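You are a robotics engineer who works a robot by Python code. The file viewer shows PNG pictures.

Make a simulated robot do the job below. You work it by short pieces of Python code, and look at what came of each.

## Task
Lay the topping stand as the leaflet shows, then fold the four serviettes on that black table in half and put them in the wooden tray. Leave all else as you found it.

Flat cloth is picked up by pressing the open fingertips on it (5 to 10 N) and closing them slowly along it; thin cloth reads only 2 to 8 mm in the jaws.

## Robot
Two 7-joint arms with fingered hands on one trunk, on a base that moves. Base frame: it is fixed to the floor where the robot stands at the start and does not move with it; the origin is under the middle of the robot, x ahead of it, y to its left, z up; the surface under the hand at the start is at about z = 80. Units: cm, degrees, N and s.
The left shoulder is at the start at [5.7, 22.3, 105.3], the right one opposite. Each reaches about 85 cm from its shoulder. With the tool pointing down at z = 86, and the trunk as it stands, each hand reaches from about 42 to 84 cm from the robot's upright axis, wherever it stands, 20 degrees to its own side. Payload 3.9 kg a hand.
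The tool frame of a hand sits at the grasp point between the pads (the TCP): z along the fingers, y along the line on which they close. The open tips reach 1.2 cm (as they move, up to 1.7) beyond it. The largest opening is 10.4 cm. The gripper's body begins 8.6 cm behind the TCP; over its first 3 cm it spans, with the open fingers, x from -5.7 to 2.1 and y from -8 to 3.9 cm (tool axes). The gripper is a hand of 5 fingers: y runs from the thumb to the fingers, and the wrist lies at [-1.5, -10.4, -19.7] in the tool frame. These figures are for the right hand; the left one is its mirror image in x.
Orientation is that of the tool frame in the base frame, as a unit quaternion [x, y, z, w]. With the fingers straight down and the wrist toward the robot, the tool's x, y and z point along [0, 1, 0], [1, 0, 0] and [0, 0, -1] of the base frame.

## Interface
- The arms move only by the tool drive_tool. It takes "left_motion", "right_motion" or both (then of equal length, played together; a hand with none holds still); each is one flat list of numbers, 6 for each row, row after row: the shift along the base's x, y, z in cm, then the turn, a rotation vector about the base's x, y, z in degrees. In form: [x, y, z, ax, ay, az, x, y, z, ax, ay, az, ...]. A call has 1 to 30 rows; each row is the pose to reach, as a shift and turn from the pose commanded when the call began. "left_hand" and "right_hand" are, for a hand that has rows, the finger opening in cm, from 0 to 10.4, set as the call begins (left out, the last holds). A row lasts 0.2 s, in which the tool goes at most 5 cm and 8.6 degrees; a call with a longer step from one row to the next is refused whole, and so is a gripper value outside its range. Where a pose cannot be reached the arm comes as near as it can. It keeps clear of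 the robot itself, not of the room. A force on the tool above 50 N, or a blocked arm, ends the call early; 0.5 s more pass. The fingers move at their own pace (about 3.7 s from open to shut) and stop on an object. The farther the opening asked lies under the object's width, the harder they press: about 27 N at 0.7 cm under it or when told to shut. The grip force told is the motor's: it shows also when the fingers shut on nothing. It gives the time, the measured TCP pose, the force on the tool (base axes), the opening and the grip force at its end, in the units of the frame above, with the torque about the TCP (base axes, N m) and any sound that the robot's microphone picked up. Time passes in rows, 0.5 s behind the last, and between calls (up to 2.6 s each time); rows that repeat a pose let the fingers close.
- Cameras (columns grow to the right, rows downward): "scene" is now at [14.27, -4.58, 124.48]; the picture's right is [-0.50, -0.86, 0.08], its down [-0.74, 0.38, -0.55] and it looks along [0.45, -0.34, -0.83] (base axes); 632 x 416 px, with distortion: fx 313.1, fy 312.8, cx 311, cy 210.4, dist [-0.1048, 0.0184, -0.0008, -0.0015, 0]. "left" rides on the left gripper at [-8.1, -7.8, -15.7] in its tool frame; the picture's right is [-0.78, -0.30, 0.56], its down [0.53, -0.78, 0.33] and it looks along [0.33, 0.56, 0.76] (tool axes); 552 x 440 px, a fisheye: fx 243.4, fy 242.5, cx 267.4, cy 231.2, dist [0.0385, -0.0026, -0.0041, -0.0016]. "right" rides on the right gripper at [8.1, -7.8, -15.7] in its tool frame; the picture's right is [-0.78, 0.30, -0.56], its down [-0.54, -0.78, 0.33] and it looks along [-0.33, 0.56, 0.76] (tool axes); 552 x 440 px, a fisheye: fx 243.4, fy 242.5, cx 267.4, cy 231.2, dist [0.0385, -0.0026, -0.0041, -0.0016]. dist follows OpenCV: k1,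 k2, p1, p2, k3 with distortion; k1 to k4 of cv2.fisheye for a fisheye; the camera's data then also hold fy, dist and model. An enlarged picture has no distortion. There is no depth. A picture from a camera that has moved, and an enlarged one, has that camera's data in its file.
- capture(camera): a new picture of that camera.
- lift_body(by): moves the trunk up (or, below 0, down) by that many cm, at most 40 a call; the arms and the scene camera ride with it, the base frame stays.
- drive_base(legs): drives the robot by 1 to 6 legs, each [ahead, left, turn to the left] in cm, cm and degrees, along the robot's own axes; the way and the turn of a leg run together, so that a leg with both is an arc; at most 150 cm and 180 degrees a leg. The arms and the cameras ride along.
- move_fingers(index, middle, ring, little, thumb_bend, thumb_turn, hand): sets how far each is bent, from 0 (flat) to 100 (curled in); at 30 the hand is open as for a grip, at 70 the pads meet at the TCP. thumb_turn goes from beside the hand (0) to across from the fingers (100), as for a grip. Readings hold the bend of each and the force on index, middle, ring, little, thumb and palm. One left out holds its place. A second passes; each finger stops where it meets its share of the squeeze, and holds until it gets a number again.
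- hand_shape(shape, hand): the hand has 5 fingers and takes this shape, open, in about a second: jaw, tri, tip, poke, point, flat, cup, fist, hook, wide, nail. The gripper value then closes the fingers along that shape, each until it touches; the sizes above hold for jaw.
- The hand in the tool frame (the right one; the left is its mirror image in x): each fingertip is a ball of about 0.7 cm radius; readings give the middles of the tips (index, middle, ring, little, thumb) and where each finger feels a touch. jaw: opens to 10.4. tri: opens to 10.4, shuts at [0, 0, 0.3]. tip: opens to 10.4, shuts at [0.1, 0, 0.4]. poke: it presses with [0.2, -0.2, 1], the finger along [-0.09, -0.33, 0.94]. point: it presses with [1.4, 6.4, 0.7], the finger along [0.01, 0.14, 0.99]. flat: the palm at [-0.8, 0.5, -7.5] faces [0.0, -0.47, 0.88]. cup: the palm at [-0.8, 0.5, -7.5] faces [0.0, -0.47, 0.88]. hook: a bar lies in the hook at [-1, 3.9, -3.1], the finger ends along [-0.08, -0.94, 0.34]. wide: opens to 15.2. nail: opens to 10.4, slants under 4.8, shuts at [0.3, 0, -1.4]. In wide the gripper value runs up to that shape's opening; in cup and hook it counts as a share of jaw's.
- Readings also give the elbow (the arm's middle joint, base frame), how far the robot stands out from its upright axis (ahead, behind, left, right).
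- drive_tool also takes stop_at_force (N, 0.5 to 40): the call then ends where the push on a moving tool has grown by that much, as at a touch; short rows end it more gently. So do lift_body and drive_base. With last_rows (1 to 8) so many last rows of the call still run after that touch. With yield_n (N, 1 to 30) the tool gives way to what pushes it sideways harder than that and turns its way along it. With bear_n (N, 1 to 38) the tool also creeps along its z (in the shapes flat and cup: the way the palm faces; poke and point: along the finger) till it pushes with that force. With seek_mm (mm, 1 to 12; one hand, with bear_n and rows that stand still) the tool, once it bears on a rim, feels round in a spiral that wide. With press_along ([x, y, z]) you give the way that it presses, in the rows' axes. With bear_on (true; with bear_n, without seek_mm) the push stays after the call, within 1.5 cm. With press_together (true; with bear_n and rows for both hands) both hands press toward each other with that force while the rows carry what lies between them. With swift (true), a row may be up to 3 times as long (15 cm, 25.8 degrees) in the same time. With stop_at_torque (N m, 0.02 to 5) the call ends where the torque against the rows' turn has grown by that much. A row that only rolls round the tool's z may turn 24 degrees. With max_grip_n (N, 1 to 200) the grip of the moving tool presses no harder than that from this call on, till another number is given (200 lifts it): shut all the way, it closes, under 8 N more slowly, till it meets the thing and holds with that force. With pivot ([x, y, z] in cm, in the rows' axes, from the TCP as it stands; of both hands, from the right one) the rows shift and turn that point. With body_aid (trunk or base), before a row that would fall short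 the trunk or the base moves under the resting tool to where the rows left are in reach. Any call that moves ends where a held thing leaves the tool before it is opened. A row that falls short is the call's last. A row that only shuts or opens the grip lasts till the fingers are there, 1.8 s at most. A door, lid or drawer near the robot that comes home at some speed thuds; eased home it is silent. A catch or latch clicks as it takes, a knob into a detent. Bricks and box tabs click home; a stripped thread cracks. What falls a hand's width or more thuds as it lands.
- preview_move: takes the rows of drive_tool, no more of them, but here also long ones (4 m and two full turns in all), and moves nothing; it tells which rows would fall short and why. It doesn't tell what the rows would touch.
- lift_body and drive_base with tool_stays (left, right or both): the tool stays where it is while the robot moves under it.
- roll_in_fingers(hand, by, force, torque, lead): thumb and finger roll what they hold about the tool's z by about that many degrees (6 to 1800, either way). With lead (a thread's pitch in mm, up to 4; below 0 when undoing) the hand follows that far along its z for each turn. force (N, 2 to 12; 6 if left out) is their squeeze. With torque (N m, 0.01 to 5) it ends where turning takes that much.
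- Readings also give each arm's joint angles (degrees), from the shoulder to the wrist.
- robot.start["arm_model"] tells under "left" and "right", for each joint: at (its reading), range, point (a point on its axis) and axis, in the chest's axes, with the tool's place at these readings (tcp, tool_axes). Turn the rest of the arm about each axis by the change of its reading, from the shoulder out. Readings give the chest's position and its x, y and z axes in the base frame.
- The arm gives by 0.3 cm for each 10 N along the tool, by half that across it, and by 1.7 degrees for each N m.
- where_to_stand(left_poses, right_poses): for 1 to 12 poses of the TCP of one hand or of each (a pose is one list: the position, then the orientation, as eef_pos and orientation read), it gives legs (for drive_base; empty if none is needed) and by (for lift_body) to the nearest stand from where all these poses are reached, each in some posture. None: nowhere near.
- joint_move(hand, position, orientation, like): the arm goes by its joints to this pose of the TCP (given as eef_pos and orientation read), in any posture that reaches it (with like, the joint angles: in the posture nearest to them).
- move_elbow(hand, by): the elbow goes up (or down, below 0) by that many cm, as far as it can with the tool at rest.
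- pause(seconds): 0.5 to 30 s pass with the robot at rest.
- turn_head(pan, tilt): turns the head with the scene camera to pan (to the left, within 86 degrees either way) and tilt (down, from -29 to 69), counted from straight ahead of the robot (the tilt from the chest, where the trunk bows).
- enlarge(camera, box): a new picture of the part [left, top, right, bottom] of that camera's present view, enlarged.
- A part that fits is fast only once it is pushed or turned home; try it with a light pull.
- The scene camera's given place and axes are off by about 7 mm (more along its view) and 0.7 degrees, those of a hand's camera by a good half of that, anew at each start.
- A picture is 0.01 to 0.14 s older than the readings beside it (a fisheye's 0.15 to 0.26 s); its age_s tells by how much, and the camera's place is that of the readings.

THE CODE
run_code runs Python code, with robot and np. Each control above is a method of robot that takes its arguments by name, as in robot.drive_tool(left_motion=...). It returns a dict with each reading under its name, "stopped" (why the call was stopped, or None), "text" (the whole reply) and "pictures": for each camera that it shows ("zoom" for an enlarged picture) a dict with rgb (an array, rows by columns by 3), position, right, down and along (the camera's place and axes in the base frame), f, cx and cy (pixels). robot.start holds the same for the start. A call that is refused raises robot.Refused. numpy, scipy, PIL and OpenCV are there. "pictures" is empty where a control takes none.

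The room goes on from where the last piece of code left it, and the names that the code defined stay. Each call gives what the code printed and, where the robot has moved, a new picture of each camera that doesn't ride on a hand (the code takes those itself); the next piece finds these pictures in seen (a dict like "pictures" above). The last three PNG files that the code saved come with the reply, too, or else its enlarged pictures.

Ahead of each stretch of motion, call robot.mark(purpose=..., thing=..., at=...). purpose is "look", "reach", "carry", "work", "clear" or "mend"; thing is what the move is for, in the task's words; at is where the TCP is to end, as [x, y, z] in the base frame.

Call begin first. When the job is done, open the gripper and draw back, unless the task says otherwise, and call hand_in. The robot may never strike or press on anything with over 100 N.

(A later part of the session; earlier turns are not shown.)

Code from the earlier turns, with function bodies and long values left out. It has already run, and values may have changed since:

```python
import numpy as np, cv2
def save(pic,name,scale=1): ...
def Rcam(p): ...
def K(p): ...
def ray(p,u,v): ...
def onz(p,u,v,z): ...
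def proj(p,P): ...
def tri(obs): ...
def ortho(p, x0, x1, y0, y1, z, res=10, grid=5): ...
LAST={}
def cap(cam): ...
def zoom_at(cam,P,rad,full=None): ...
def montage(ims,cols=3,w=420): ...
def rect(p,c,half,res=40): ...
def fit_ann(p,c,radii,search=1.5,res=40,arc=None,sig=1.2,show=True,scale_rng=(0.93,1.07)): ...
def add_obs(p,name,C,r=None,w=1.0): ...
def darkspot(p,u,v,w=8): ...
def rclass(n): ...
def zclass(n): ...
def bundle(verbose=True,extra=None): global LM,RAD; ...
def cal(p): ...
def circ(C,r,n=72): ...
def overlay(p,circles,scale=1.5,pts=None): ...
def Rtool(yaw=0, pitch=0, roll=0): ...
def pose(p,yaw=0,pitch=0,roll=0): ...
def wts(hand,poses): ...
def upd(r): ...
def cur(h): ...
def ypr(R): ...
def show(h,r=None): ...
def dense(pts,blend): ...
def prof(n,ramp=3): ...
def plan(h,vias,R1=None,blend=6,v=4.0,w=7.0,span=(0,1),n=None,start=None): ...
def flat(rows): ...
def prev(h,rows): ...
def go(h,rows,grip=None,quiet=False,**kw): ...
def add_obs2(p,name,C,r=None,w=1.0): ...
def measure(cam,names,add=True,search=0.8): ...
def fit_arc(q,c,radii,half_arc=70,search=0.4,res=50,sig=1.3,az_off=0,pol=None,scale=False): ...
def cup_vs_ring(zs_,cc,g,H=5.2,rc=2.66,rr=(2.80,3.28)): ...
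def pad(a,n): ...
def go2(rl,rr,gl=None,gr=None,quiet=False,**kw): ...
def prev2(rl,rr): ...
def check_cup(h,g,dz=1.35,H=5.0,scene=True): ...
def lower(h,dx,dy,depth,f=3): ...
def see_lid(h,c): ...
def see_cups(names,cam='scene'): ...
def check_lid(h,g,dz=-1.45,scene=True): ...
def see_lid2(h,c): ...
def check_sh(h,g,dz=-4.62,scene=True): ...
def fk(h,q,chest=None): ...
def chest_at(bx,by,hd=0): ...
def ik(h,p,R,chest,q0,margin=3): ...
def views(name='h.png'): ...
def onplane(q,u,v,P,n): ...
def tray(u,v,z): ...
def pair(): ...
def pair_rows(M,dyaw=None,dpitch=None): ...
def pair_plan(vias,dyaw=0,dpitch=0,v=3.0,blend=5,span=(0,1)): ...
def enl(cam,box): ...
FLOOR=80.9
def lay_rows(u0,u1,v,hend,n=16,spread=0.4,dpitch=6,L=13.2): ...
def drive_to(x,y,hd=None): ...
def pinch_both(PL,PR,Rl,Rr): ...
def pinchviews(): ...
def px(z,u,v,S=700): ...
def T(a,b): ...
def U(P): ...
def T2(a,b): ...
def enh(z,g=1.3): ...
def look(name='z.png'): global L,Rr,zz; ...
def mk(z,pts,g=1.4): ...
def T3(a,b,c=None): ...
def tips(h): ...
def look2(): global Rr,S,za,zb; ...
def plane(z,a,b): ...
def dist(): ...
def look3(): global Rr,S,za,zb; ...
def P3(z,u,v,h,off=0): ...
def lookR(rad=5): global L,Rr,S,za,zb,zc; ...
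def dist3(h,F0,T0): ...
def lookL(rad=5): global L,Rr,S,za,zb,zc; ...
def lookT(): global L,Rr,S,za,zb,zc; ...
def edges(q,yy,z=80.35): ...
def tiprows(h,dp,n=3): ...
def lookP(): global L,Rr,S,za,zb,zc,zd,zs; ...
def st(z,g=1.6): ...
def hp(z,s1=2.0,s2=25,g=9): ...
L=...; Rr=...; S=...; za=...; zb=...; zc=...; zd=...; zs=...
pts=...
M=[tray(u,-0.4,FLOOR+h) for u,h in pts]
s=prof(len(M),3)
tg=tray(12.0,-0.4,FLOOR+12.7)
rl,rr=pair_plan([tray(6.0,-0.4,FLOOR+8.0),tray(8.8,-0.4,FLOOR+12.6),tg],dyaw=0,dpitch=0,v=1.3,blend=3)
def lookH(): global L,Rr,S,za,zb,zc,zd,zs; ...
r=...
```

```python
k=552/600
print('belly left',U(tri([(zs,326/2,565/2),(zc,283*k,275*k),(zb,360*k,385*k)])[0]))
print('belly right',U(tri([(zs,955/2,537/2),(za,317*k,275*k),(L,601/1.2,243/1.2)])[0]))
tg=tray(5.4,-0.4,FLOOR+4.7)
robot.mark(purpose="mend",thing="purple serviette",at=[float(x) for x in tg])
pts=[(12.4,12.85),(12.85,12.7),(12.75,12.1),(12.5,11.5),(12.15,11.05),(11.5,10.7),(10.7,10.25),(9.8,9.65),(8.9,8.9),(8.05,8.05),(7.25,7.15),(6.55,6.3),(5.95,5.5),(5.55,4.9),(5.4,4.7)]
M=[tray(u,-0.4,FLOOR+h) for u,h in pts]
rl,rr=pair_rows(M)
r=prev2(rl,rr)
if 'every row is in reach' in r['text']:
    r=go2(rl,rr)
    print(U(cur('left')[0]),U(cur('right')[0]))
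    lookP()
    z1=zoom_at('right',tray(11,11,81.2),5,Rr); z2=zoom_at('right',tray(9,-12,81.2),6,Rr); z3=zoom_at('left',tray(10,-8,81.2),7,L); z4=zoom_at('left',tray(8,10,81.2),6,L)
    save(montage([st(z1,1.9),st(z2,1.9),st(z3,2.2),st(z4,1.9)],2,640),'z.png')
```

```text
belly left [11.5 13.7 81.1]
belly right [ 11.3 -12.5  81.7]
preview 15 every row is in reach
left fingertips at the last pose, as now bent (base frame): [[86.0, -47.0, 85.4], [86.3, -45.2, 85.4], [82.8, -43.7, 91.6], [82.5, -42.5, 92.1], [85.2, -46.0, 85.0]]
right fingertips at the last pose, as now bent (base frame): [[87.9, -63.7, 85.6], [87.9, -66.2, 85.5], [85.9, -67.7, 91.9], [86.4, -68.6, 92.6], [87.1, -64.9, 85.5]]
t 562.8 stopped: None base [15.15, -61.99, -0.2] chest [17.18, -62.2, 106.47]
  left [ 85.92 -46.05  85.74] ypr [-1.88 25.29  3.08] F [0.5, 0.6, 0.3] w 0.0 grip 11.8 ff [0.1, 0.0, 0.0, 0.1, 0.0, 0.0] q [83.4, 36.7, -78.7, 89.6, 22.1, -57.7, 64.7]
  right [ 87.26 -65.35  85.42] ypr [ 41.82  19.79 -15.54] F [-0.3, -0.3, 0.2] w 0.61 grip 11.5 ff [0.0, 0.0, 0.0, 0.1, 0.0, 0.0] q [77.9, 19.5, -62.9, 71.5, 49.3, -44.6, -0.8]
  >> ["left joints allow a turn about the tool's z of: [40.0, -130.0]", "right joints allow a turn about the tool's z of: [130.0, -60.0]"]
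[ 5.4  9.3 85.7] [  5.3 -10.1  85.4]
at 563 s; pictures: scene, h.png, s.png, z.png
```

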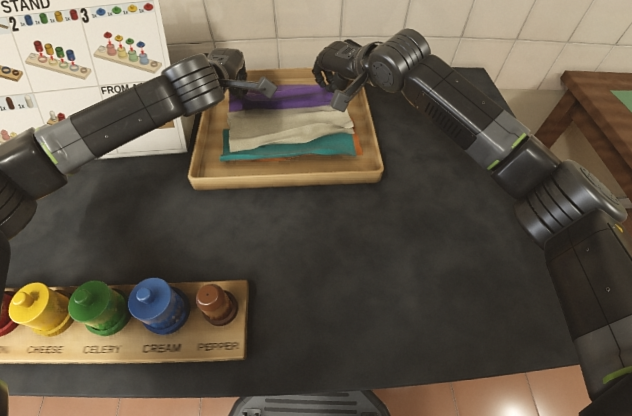

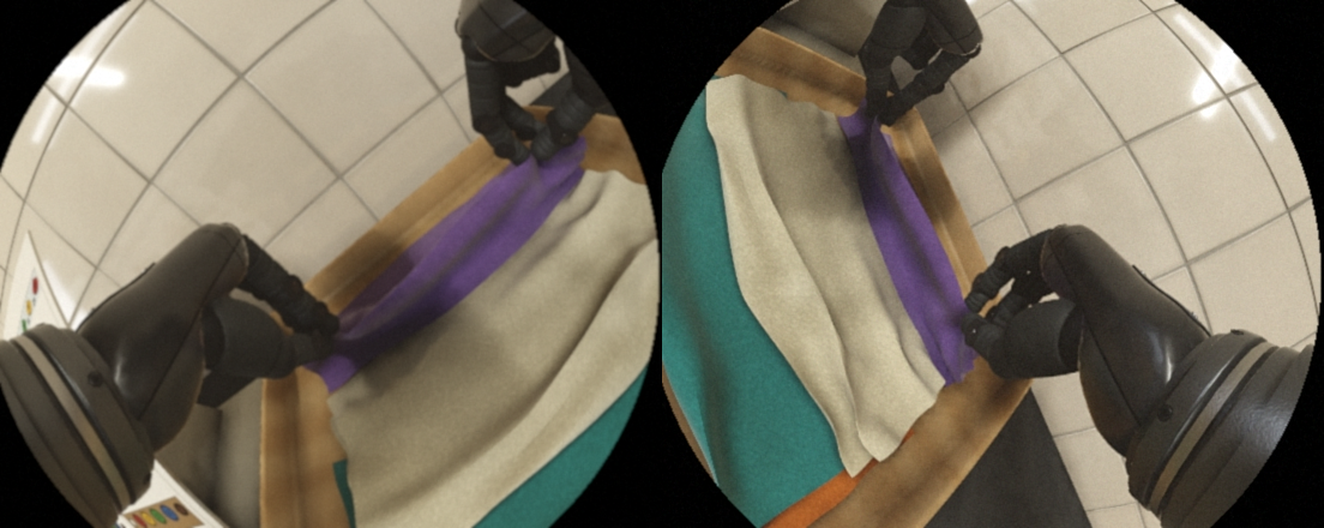

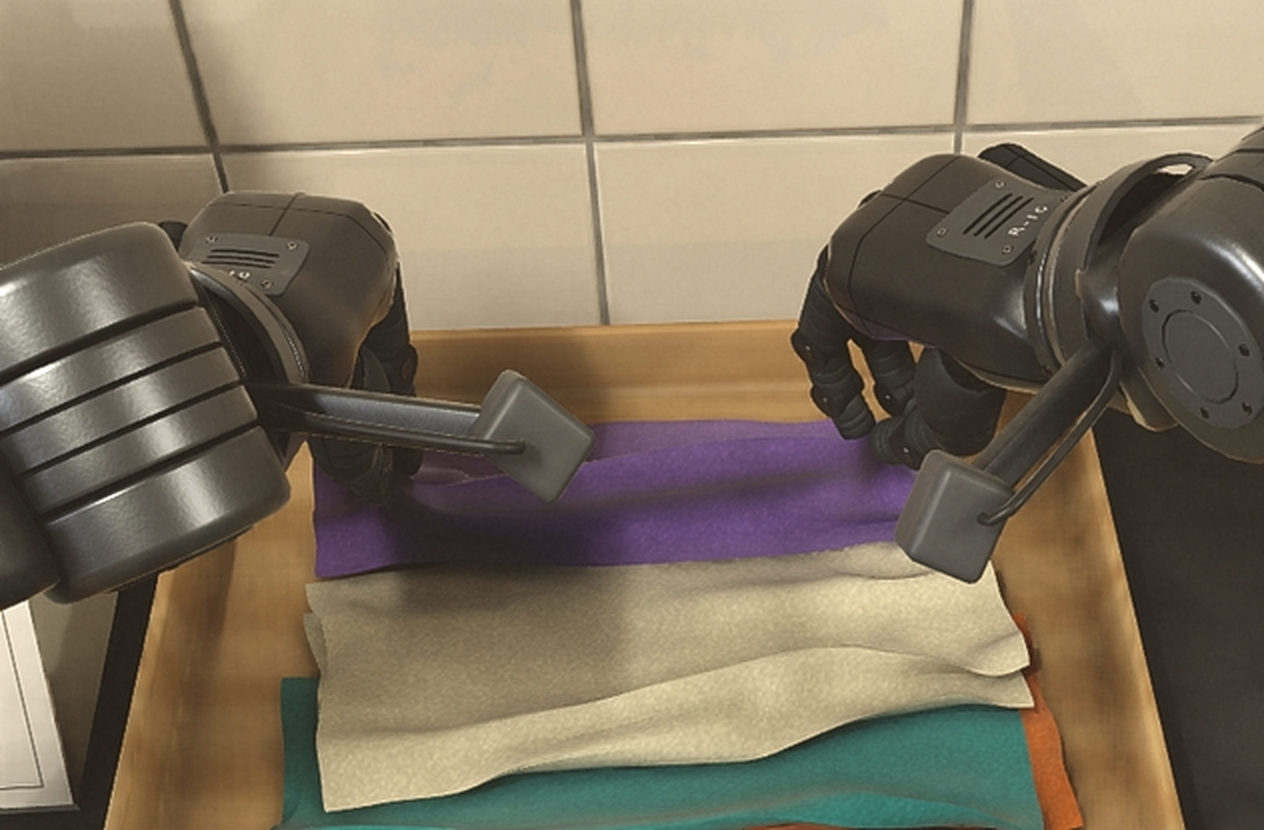

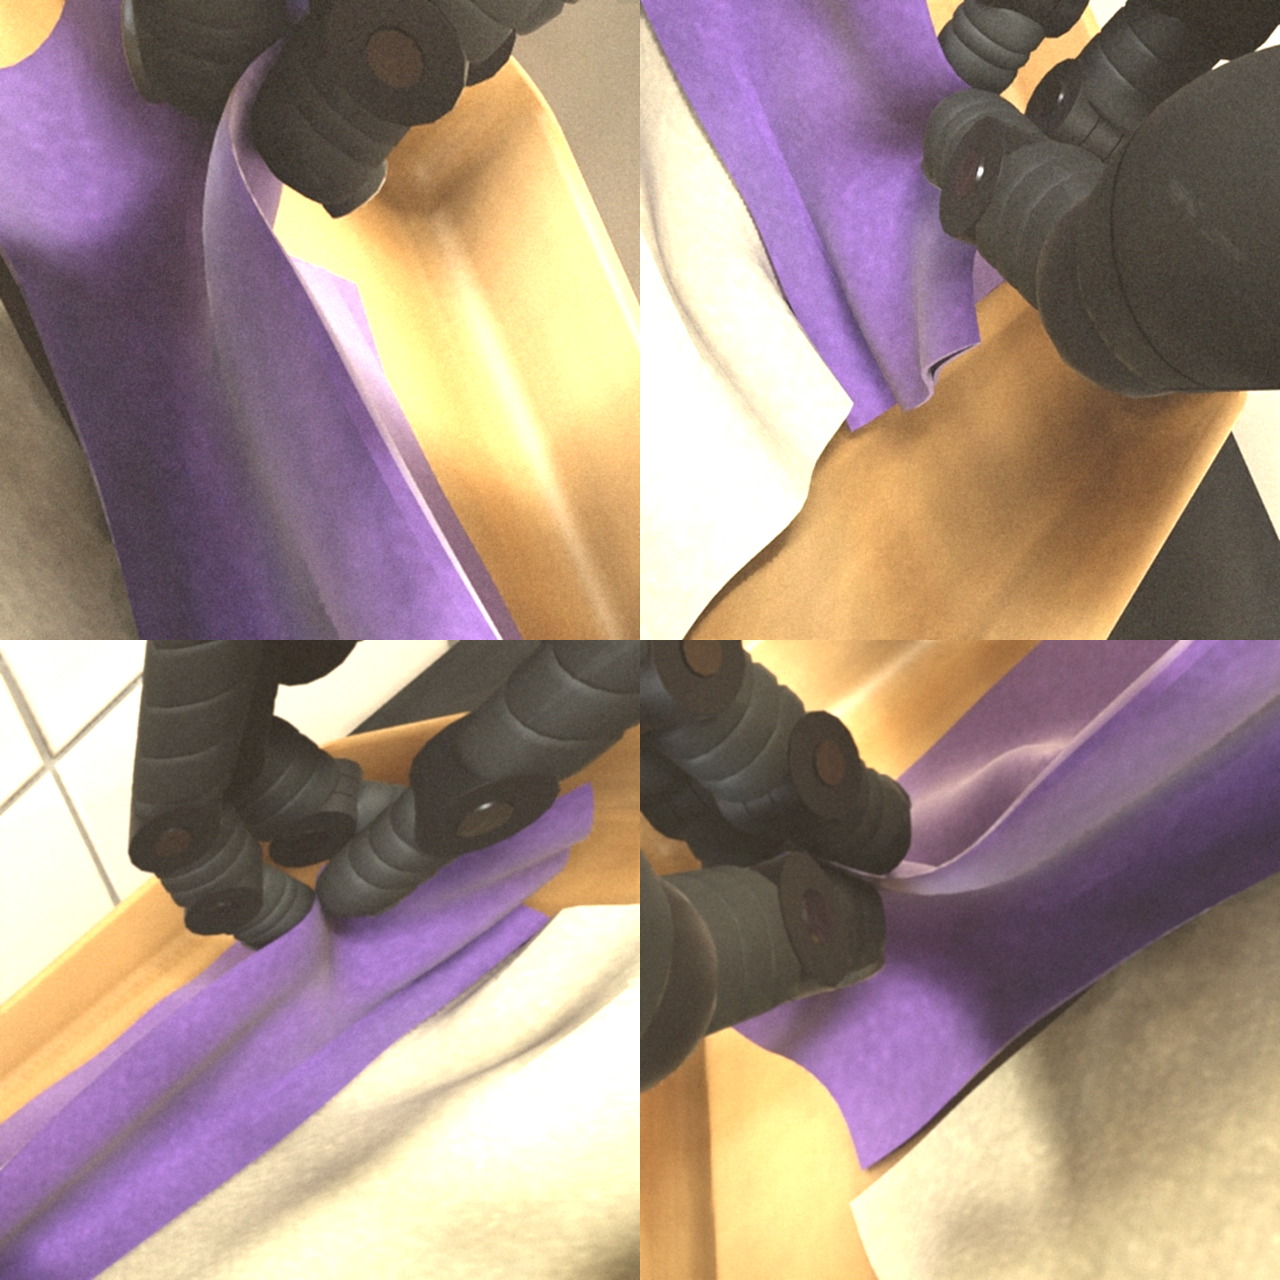

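```python
k=552/640
for p in ((293,257),(357,285),(385,375),(520,638)):
    print(p,U(onz(z1,p[0]*k,p[1]*k,81.2)))
for p in ((600,424),(700,420),(830,422)):
    print(p,U(onz(zs,p[0]/2,p[1]/2,81.2)))
y1=zoom_at('right',tray(11.5,10,81.2),3,Rr); y2=zoom_at('left',tray(10,7,81.2),4,L); y3=zoom_at('left',tray(11,-2,81.2),6,L); y4=zoom_at('scene',tray(10,3,81.2),9,S)
save(montage([st(y1,1.9),st(y2,2.6),st(y3,2.2),st(y4,2.2)],2,640),'z.png')
```

```text
(293, 257) [10.1 12.2 81.2]
(357, 285) [11.4 12.3 81.2]
(385, 375) [11.1 10.6 81.2]
(520, 638) [11.7  6.2 81.2]
(600, 424) [11.9  2.2 81.2]
(700, 420) [11.9 -1.8 81.2]
(830, 422) [11.5 -7.  81.2]
at 563 s; pictures: z.png
```

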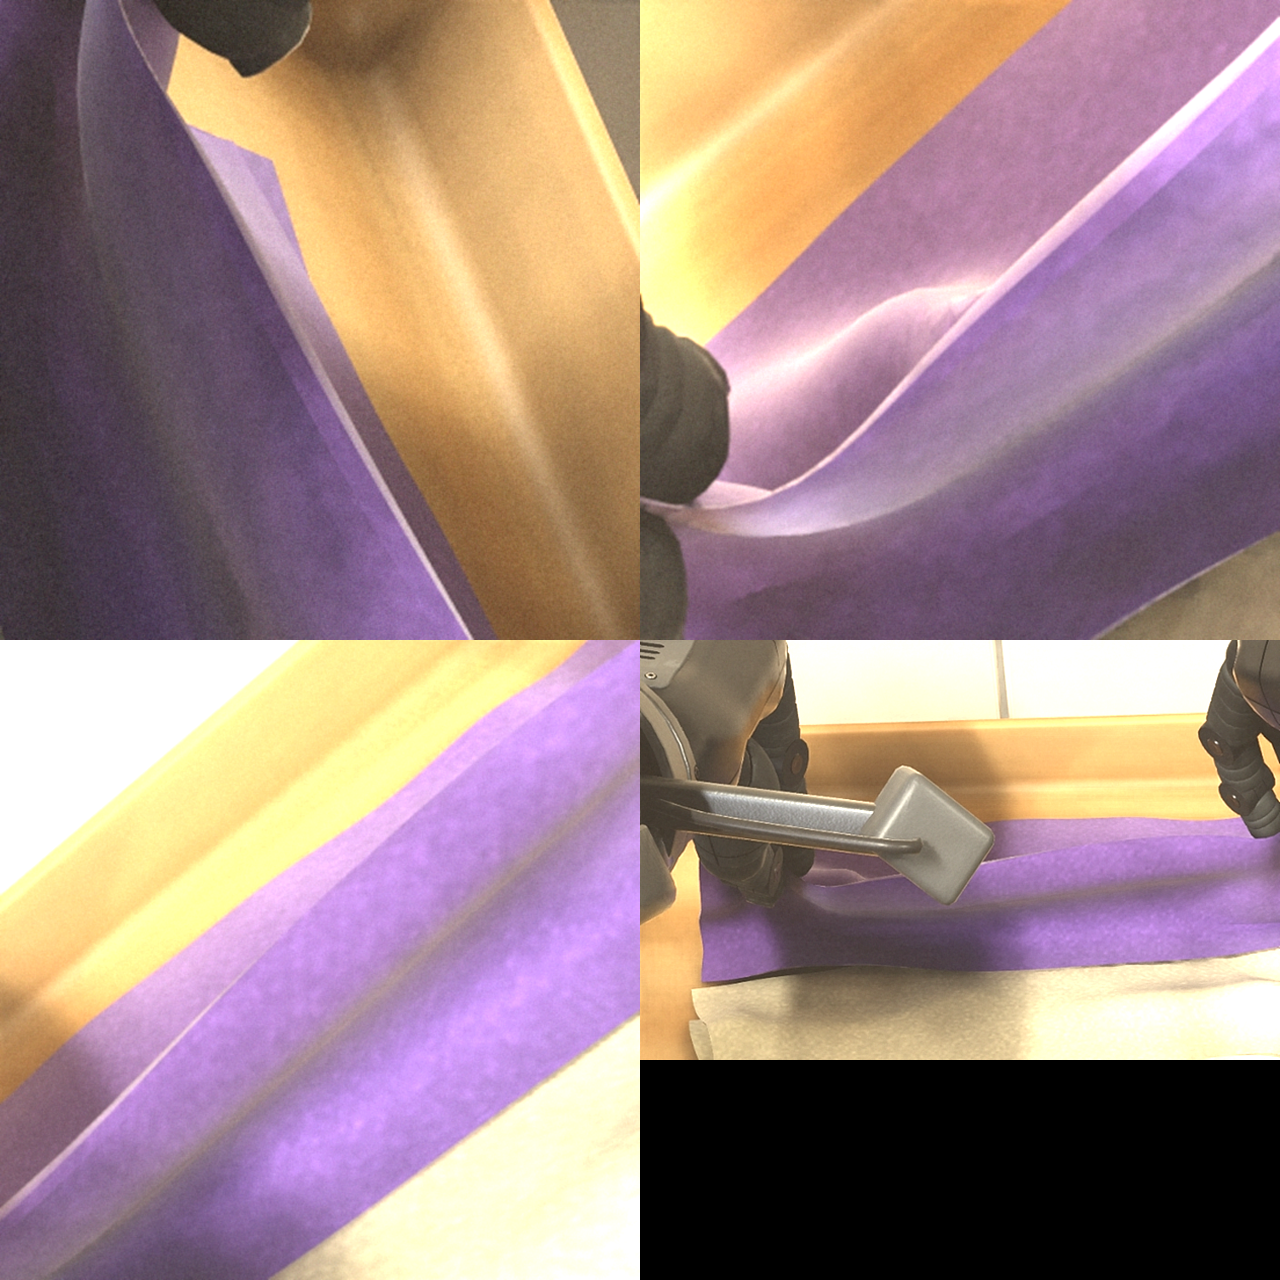

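```python
tg=tray(3.5,-0.4,FLOOR+3.3)
robot.mark(purpose="carry",thing="purple serviette",at=[float(x) for x in tg])
s=prof(5,2)
M=[tray(5.4-1.9*a,-0.4,FLOOR+4.7-1.4*a) for a in s]
rl,rr=pair_rows(M)
r=prev2(rl,rr)
if 'every row is in reach' in r['text']:
    r=go2(rl,rr)
    print(U(cur('left')[0]),U(cur('right')[0]))
    lookP()
    z1=zoom_at('right',tray(9,11,81.2),5,Rr); z2=zoom_at('right',tray(7,-12,81.2),6,Rr); z3=zoom_at('left',tray(9,-8,81.2),7,L); z4=zoom_at('left',tray(7,10,81.2),6,L)
    save(montage([st(z1,1.9),st(z2,1.9),st(z3,2.2),st(z4,1.9)],2,640),'z.png')
```

```text
preview 5 every row is in reach
left fingertips at the last pose, as now bent (base frame): [[84.1, -47.2, 84.0], [84.4, -45.4, 84.0], [81.0, -43.9, 90.2], [80.6, -42.7, 90.7], [83.3, -46.1, 83.6]]
right fingertips at the last pose, as now bent (base frame): [[86.0, -63.8, 84.2], [86.0, -66.3, 84.1], [84.1, -67.8, 90.5], [84.6, -68.7, 91.3], [85.3, -64.9, 84.1]]
t 564.3 stopped: None base [15.15, -61.99, -0.2] chest [17.17, -62.2, 106.48]
  left [ 84.06 -46.14  84.39] ypr [-1.88 25.29  3.08] F [0.6, 0.6, 0.3] w 0.0 grip 12.0 ff [0.1, 0.0, 0.0, 0.1, 0.0, 0.0] q [82.0, 38.5, -80.0, 94.0, 19.5, -59.1, 68.0]
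  right [ 85.45 -65.44  84.06] ypr [ 41.82  19.79 -15.54] F [-0.3, -0.2, -0.2] w 0.61 grip 11.8 ff [0.1, 0.0, 0.0, 0.0, 0.1, 0.0] q [75.2, 21.6, -62.9, 76.8, 45.7, -45.2, 2.8]
  >> ["left joints allow a turn about the tool's z of: [40.0, -140.0]", "right joints allow a turn about the tool's z of: [140.0, -70.0]"]
[ 3.6  9.3 84.4] [  3.5 -10.   84.1]
at 564 s; pictures: scene, h.png, s.png, z.png
```

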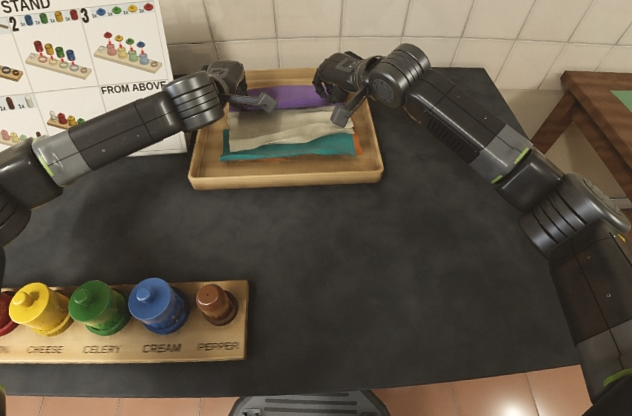

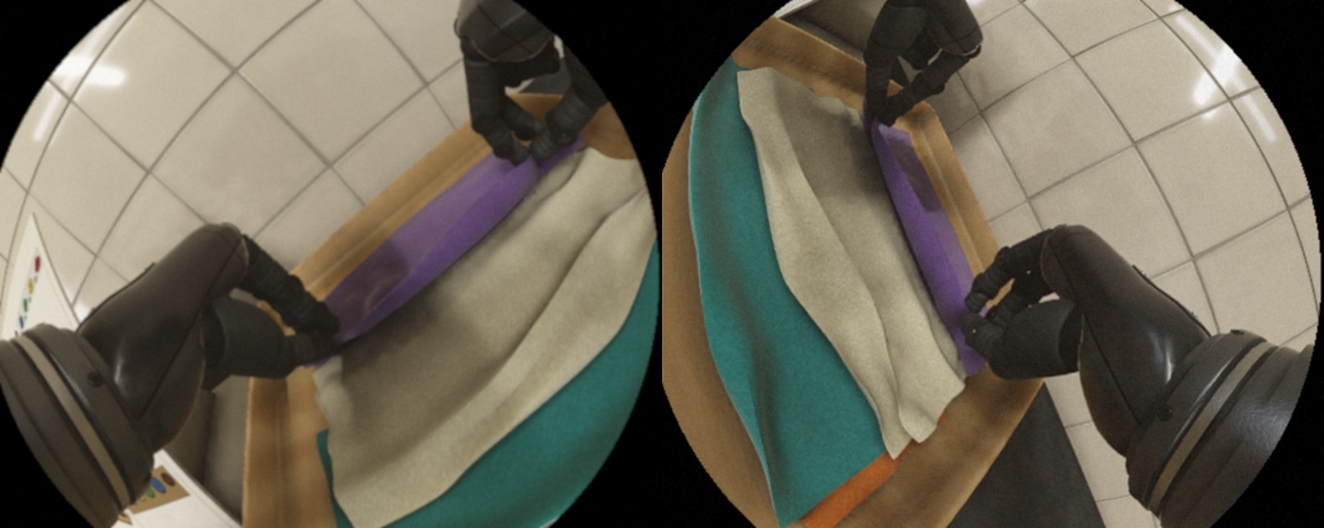

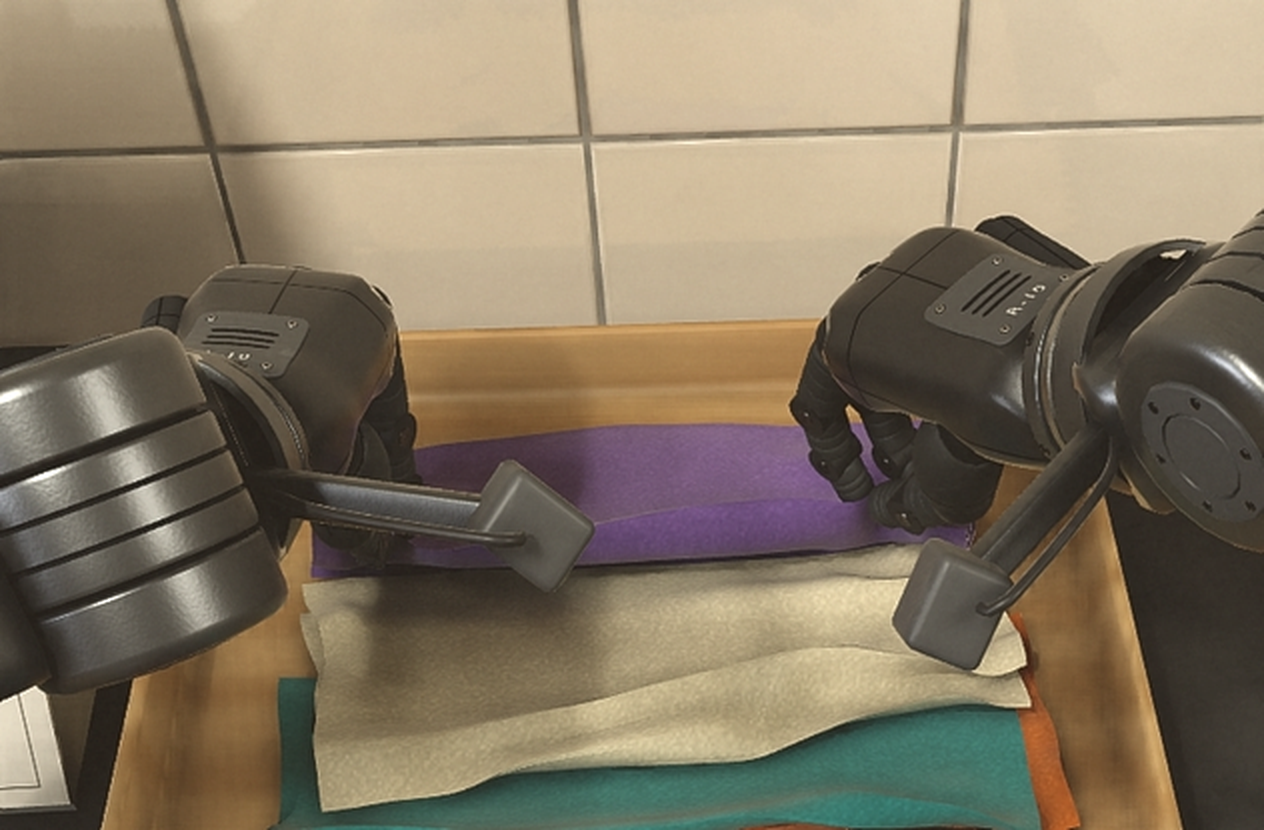

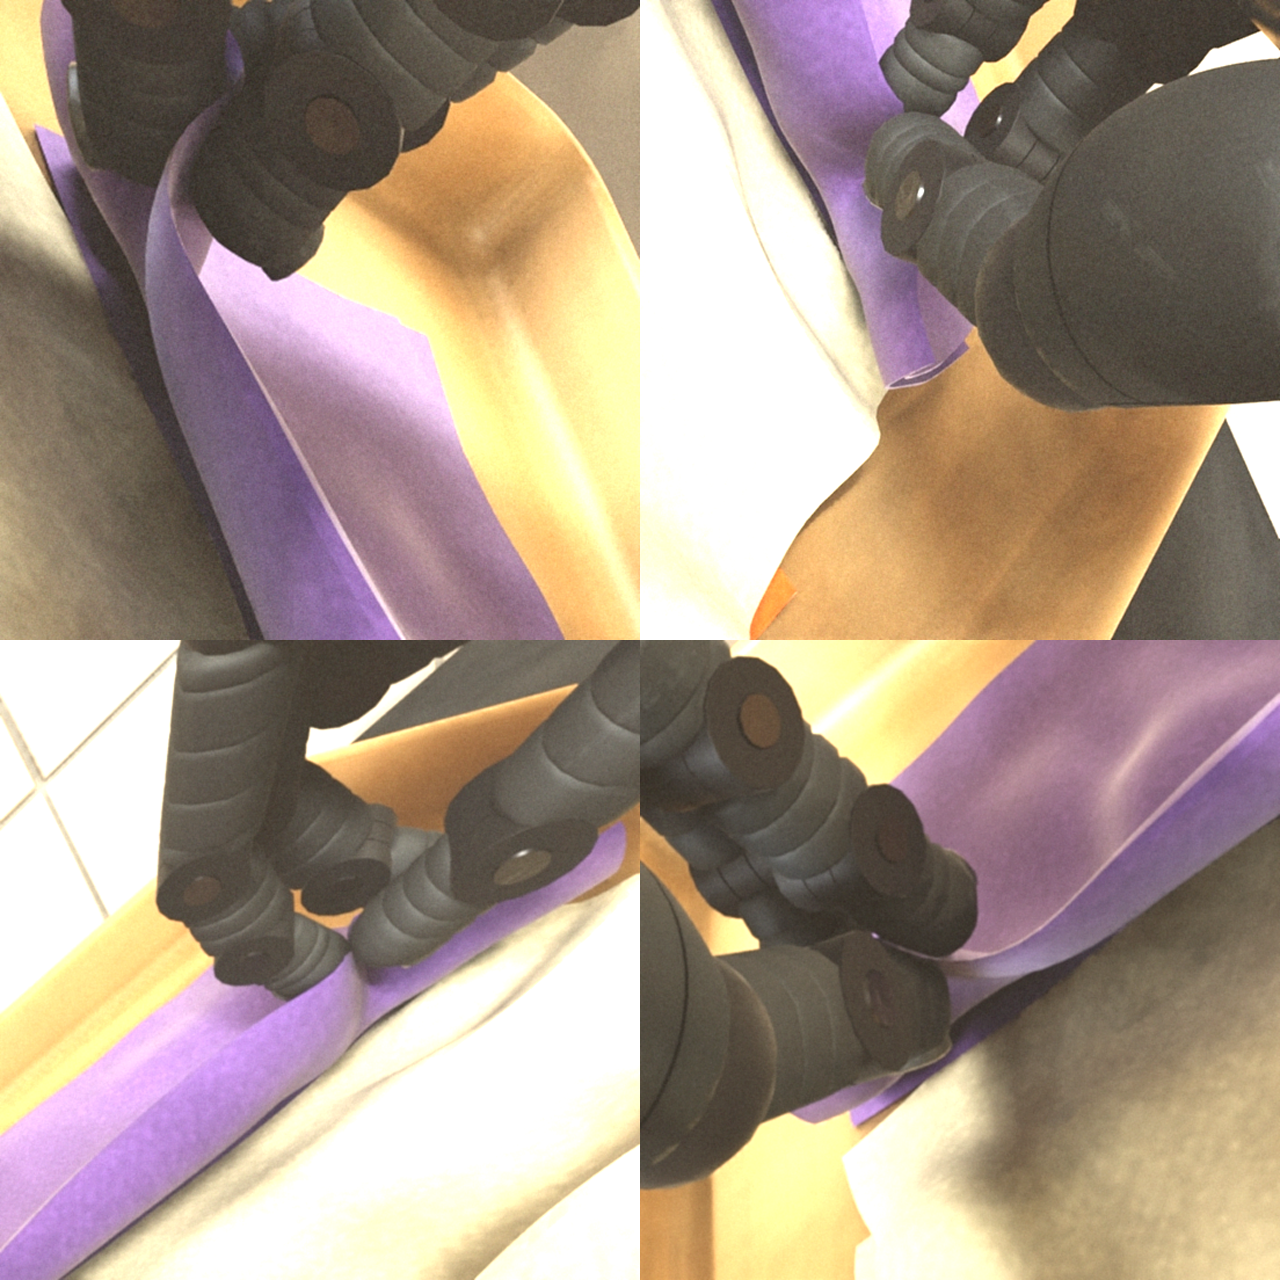

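```python
tg=tray(5.1,-0.4,FLOOR+5.3)
robot.mark(purpose="mend",thing="purple serviette",at=[float(x) for x in tg])
s=prof(6,2)
M=[tray(3.5+1.6*a,-0.4,FLOOR+3.3+2.0*a) for a in s]
rl,rr=pair_rows(M,None,-9*s)
r=prev2(rl,rr)
if 'every row is in reach' in r['text']:
    r=go2(rl,rr)
    print(U(cur('left')[0]),U(cur('right')[0]))
    lookP()
    z1=zoom_at('right',tray(8,11,82.2),5,Rr); z2=zoom_at('right',tray(6,-12,82.2),6,Rr); z3=zoom_at('left',tray(8,-8,82.2),7,L); z4=zoom_at('left',tray(6,10,82.2),6,L)
    save(montage([st(z1,1.9),st(z2,1.9),st(z3,2.2),st(z4,1.9)],2,640),'z.png')
```

```text
preview 6 every row is in reach
left fingertips at the last pose, as now bent (base frame): [[85.6, -47.1, 86.0], [85.9, -45.3, 85.9], [83.5, -43.7, 92.5], [83.2, -42.5, 93.1], [84.7, -46.0, 85.7]]
right fingertips at the last pose, as now bent (base frame): [[87.6, -63.7, 86.1], [87.6, -66.3, 86.0], [86.7, -67.7, 92.6], [87.3, -68.6, 93.3], [86.8, -64.9, 86.1]]
t 566.0 stopped: None base [15.15, -61.99, -0.2] chest [17.19, -62.2, 106.48]
  left [ 85.56 -46.13  86.34] ypr [-2.23 16.39  2.12] F [0.3, 0.4, -0.1] w 0.0 grip 11.8 ff [0.0, 0.1, 0.0, 0.0, 0.1, 0.0] q [87.8, 34.9, -78.8, 85.3, 36.6, -60.7, 56.7]
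  right [ 86.99 -65.43  86.03] ypr [43.54 12.53 -9.93] F [0.0, 0.1, -0.4] w 0.61 grip 12.2 ff [0.1, 0.0, 0.0, 0.1, 0.1, 0.1] q [82.0, 16.4, -62.0, 64.2, 59.3, -52.5, -6.2]
  >> ["left joints allow a turn about the tool's z of: [100.0, -110.0]", "right joints allow a turn about the tool's z of: [110.0, -40.0]"]
[ 5.   9.2 86.3] [  5.1 -10.1  86. ]
at 566 s; pictures: scene, h.png, s.png, z.png
```

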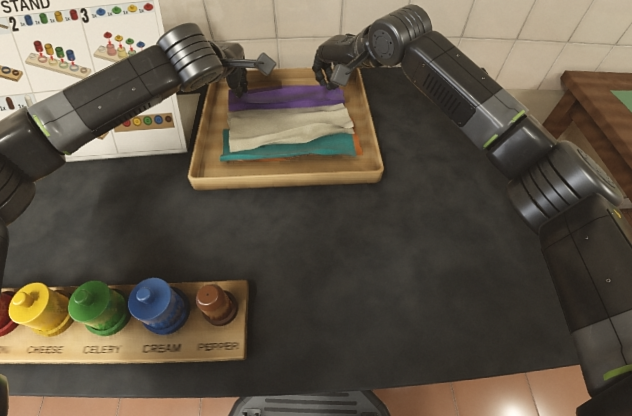

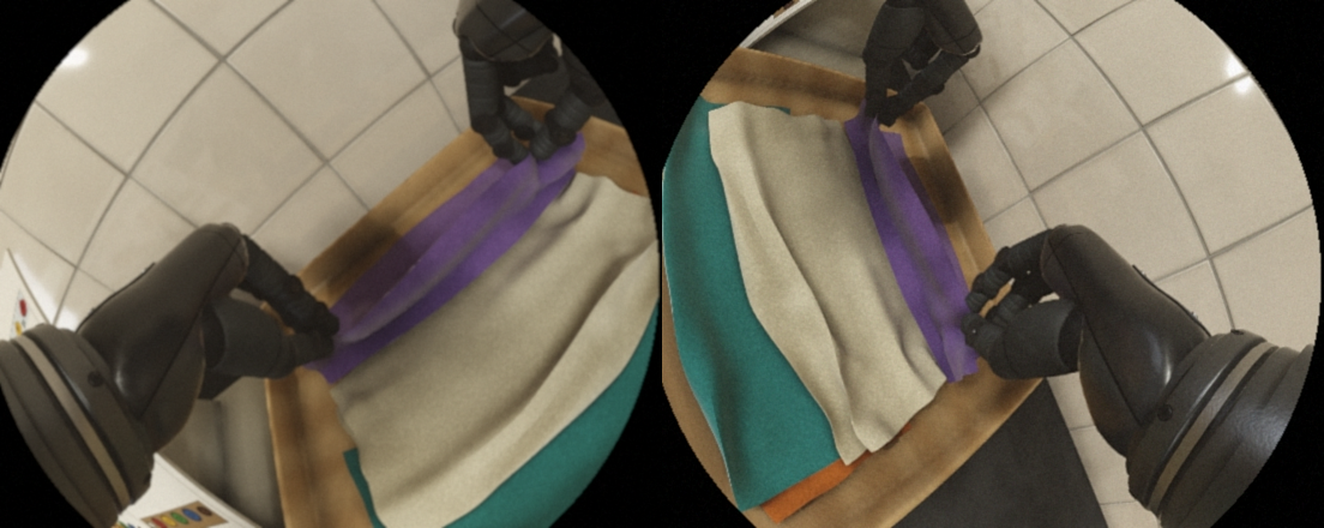

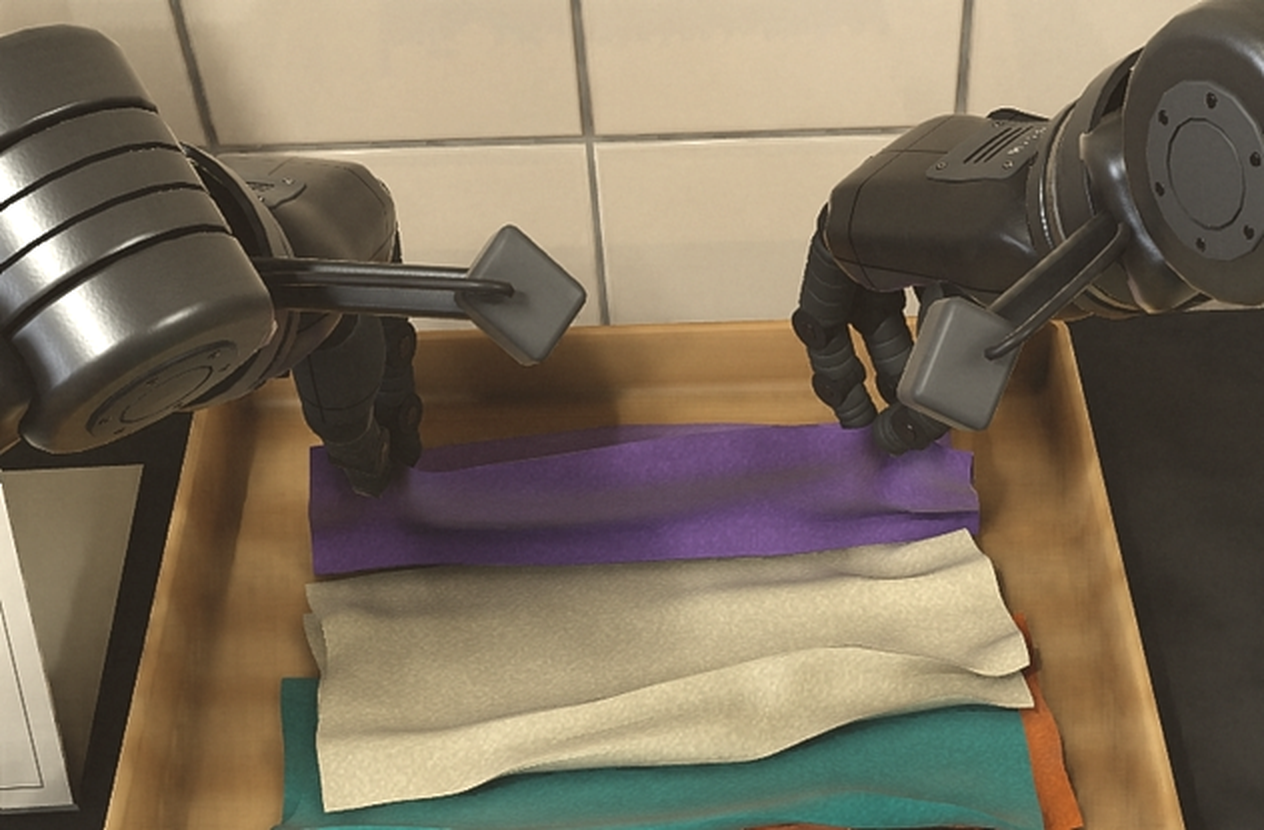

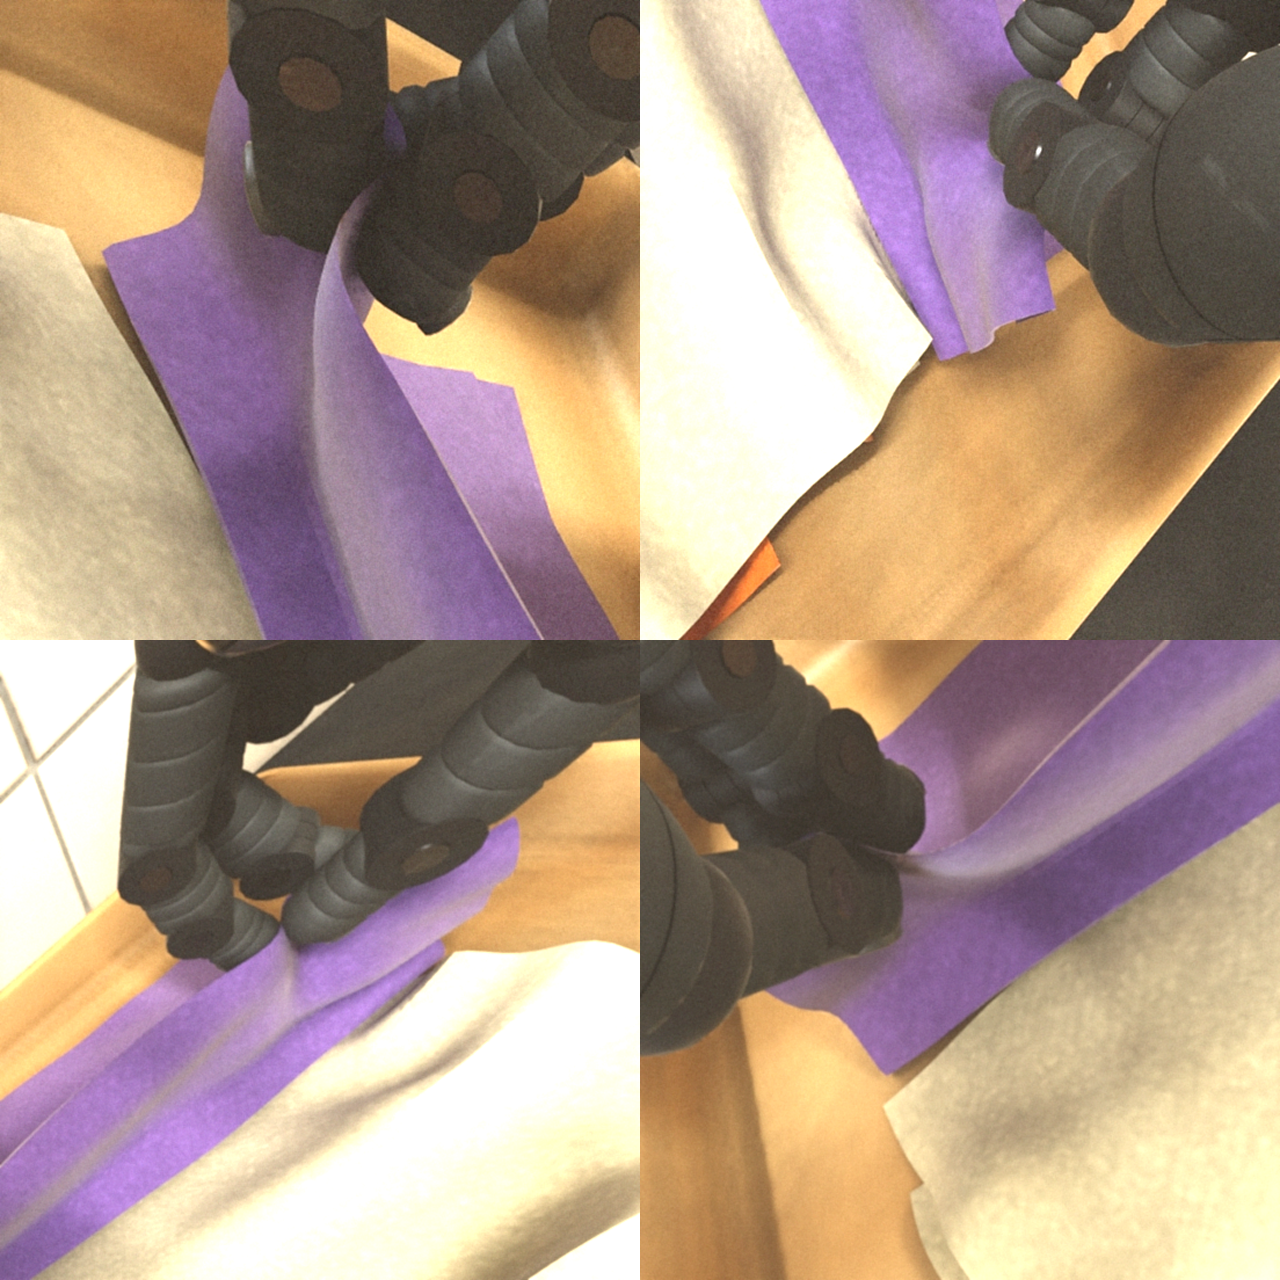

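```python
k=552/640
for p in ((473,372),(514,388),(105,250)):
    print(p,U(onz(z1,p[0]*k,p[1]*k,81.2)))
tg=tray(4.1,-0.4,FLOOR+5.1)
robot.mark(purpose="mend",thing="purple serviette",at=[float(x) for x in tg])
pts=[(5.3,5.6),(5.55,6.2),(5.6,6.6),(5.35,6.4),(4.9,5.95),(4.45,5.5),(4.15,5.15),(4.1,5.1)]
M=[tray(u,-0.4,FLOOR+h) for u,h in pts]
rl,rr=pair_rows(M)
r=prev2(rl,rr)
if 'every row is in reach' in r['text']:
    r=go2(rl,rr)
    print(U(cur('left')[0]),U(cur('right')[0]))
    lookP()
    z1=zoom_at('right',tray(7,11,82.2),5.5,Rr); z2=zoom_at('right',tray(5,-12,82.2),6,Rr); z3=zoom_at('left',tray(7,-8,82.2),7,L); z4=zoom_at('left',tray(5,10,82.2),6,L)
    save(montage([st(z1,1.9),st(z2,1.9),st(z3,2.2),st(z4,1.9)],2,640),'z.png')
```

```text
(473, 372) [10.8 12.6 81.2]
(514, 388) [11.7 12.6 81.2]
(105, 250) [ 4.2 12.2 81.2]
preview 8 every row is in reach
left fingertips at the last pose, as now bent (base frame): [[84.7, -47.1, 85.8], [85.0, -45.3, 85.8], [82.5, -43.7, 92.4], [82.3, -42.6, 92.9], [83.9, -46.1, 85.5]]
right fingertips at the last pose, as now bent (base frame): [[86.7, -63.7, 85.9], [86.6, -66.3, 85.8], [85.7, -67.7, 92.5], [86.3, -68.6, 93.1], [85.8, -64.9, 85.9]]
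t 568.0 stopped: None base [15.15, -61.99, -0.2] chest [17.17, -62.2, 106.51]
  left [ 84.64 -46.16  86.22] ypr [-2.23 16.39  2.12] F [0.3, 0.4, 0.2] w 0.0 grip 12.4 ff [0.0, 0.0, 0.0, 0.1, 0.1, 0.1] q [87.0, 36.0, -78.4, 87.8, 35.6, -61.8, 57.7]
  right [ 86.   -65.44  85.89] ypr [43.54 12.53 -9.93] F [-0.1, -0.3, -0.4] w 0.61 grip 12.2 ff [0.0, 0.0, 0.0, 0.1, 0.0, 0.1] q [81.9, 18.2, -63.7, 67.8, 58.8, -52.3, -3.3]
  >> ["left joints allow a turn about the tool's z of: [100.0, -110.0]", "right joints allow a turn about the tool's z of: [120.0, -50.0]"]
[ 4.1  9.3 86.2] [  4.1 -10.1  85.9]
at 568 s; pictures: scene, h.png, s.png, z.png
```

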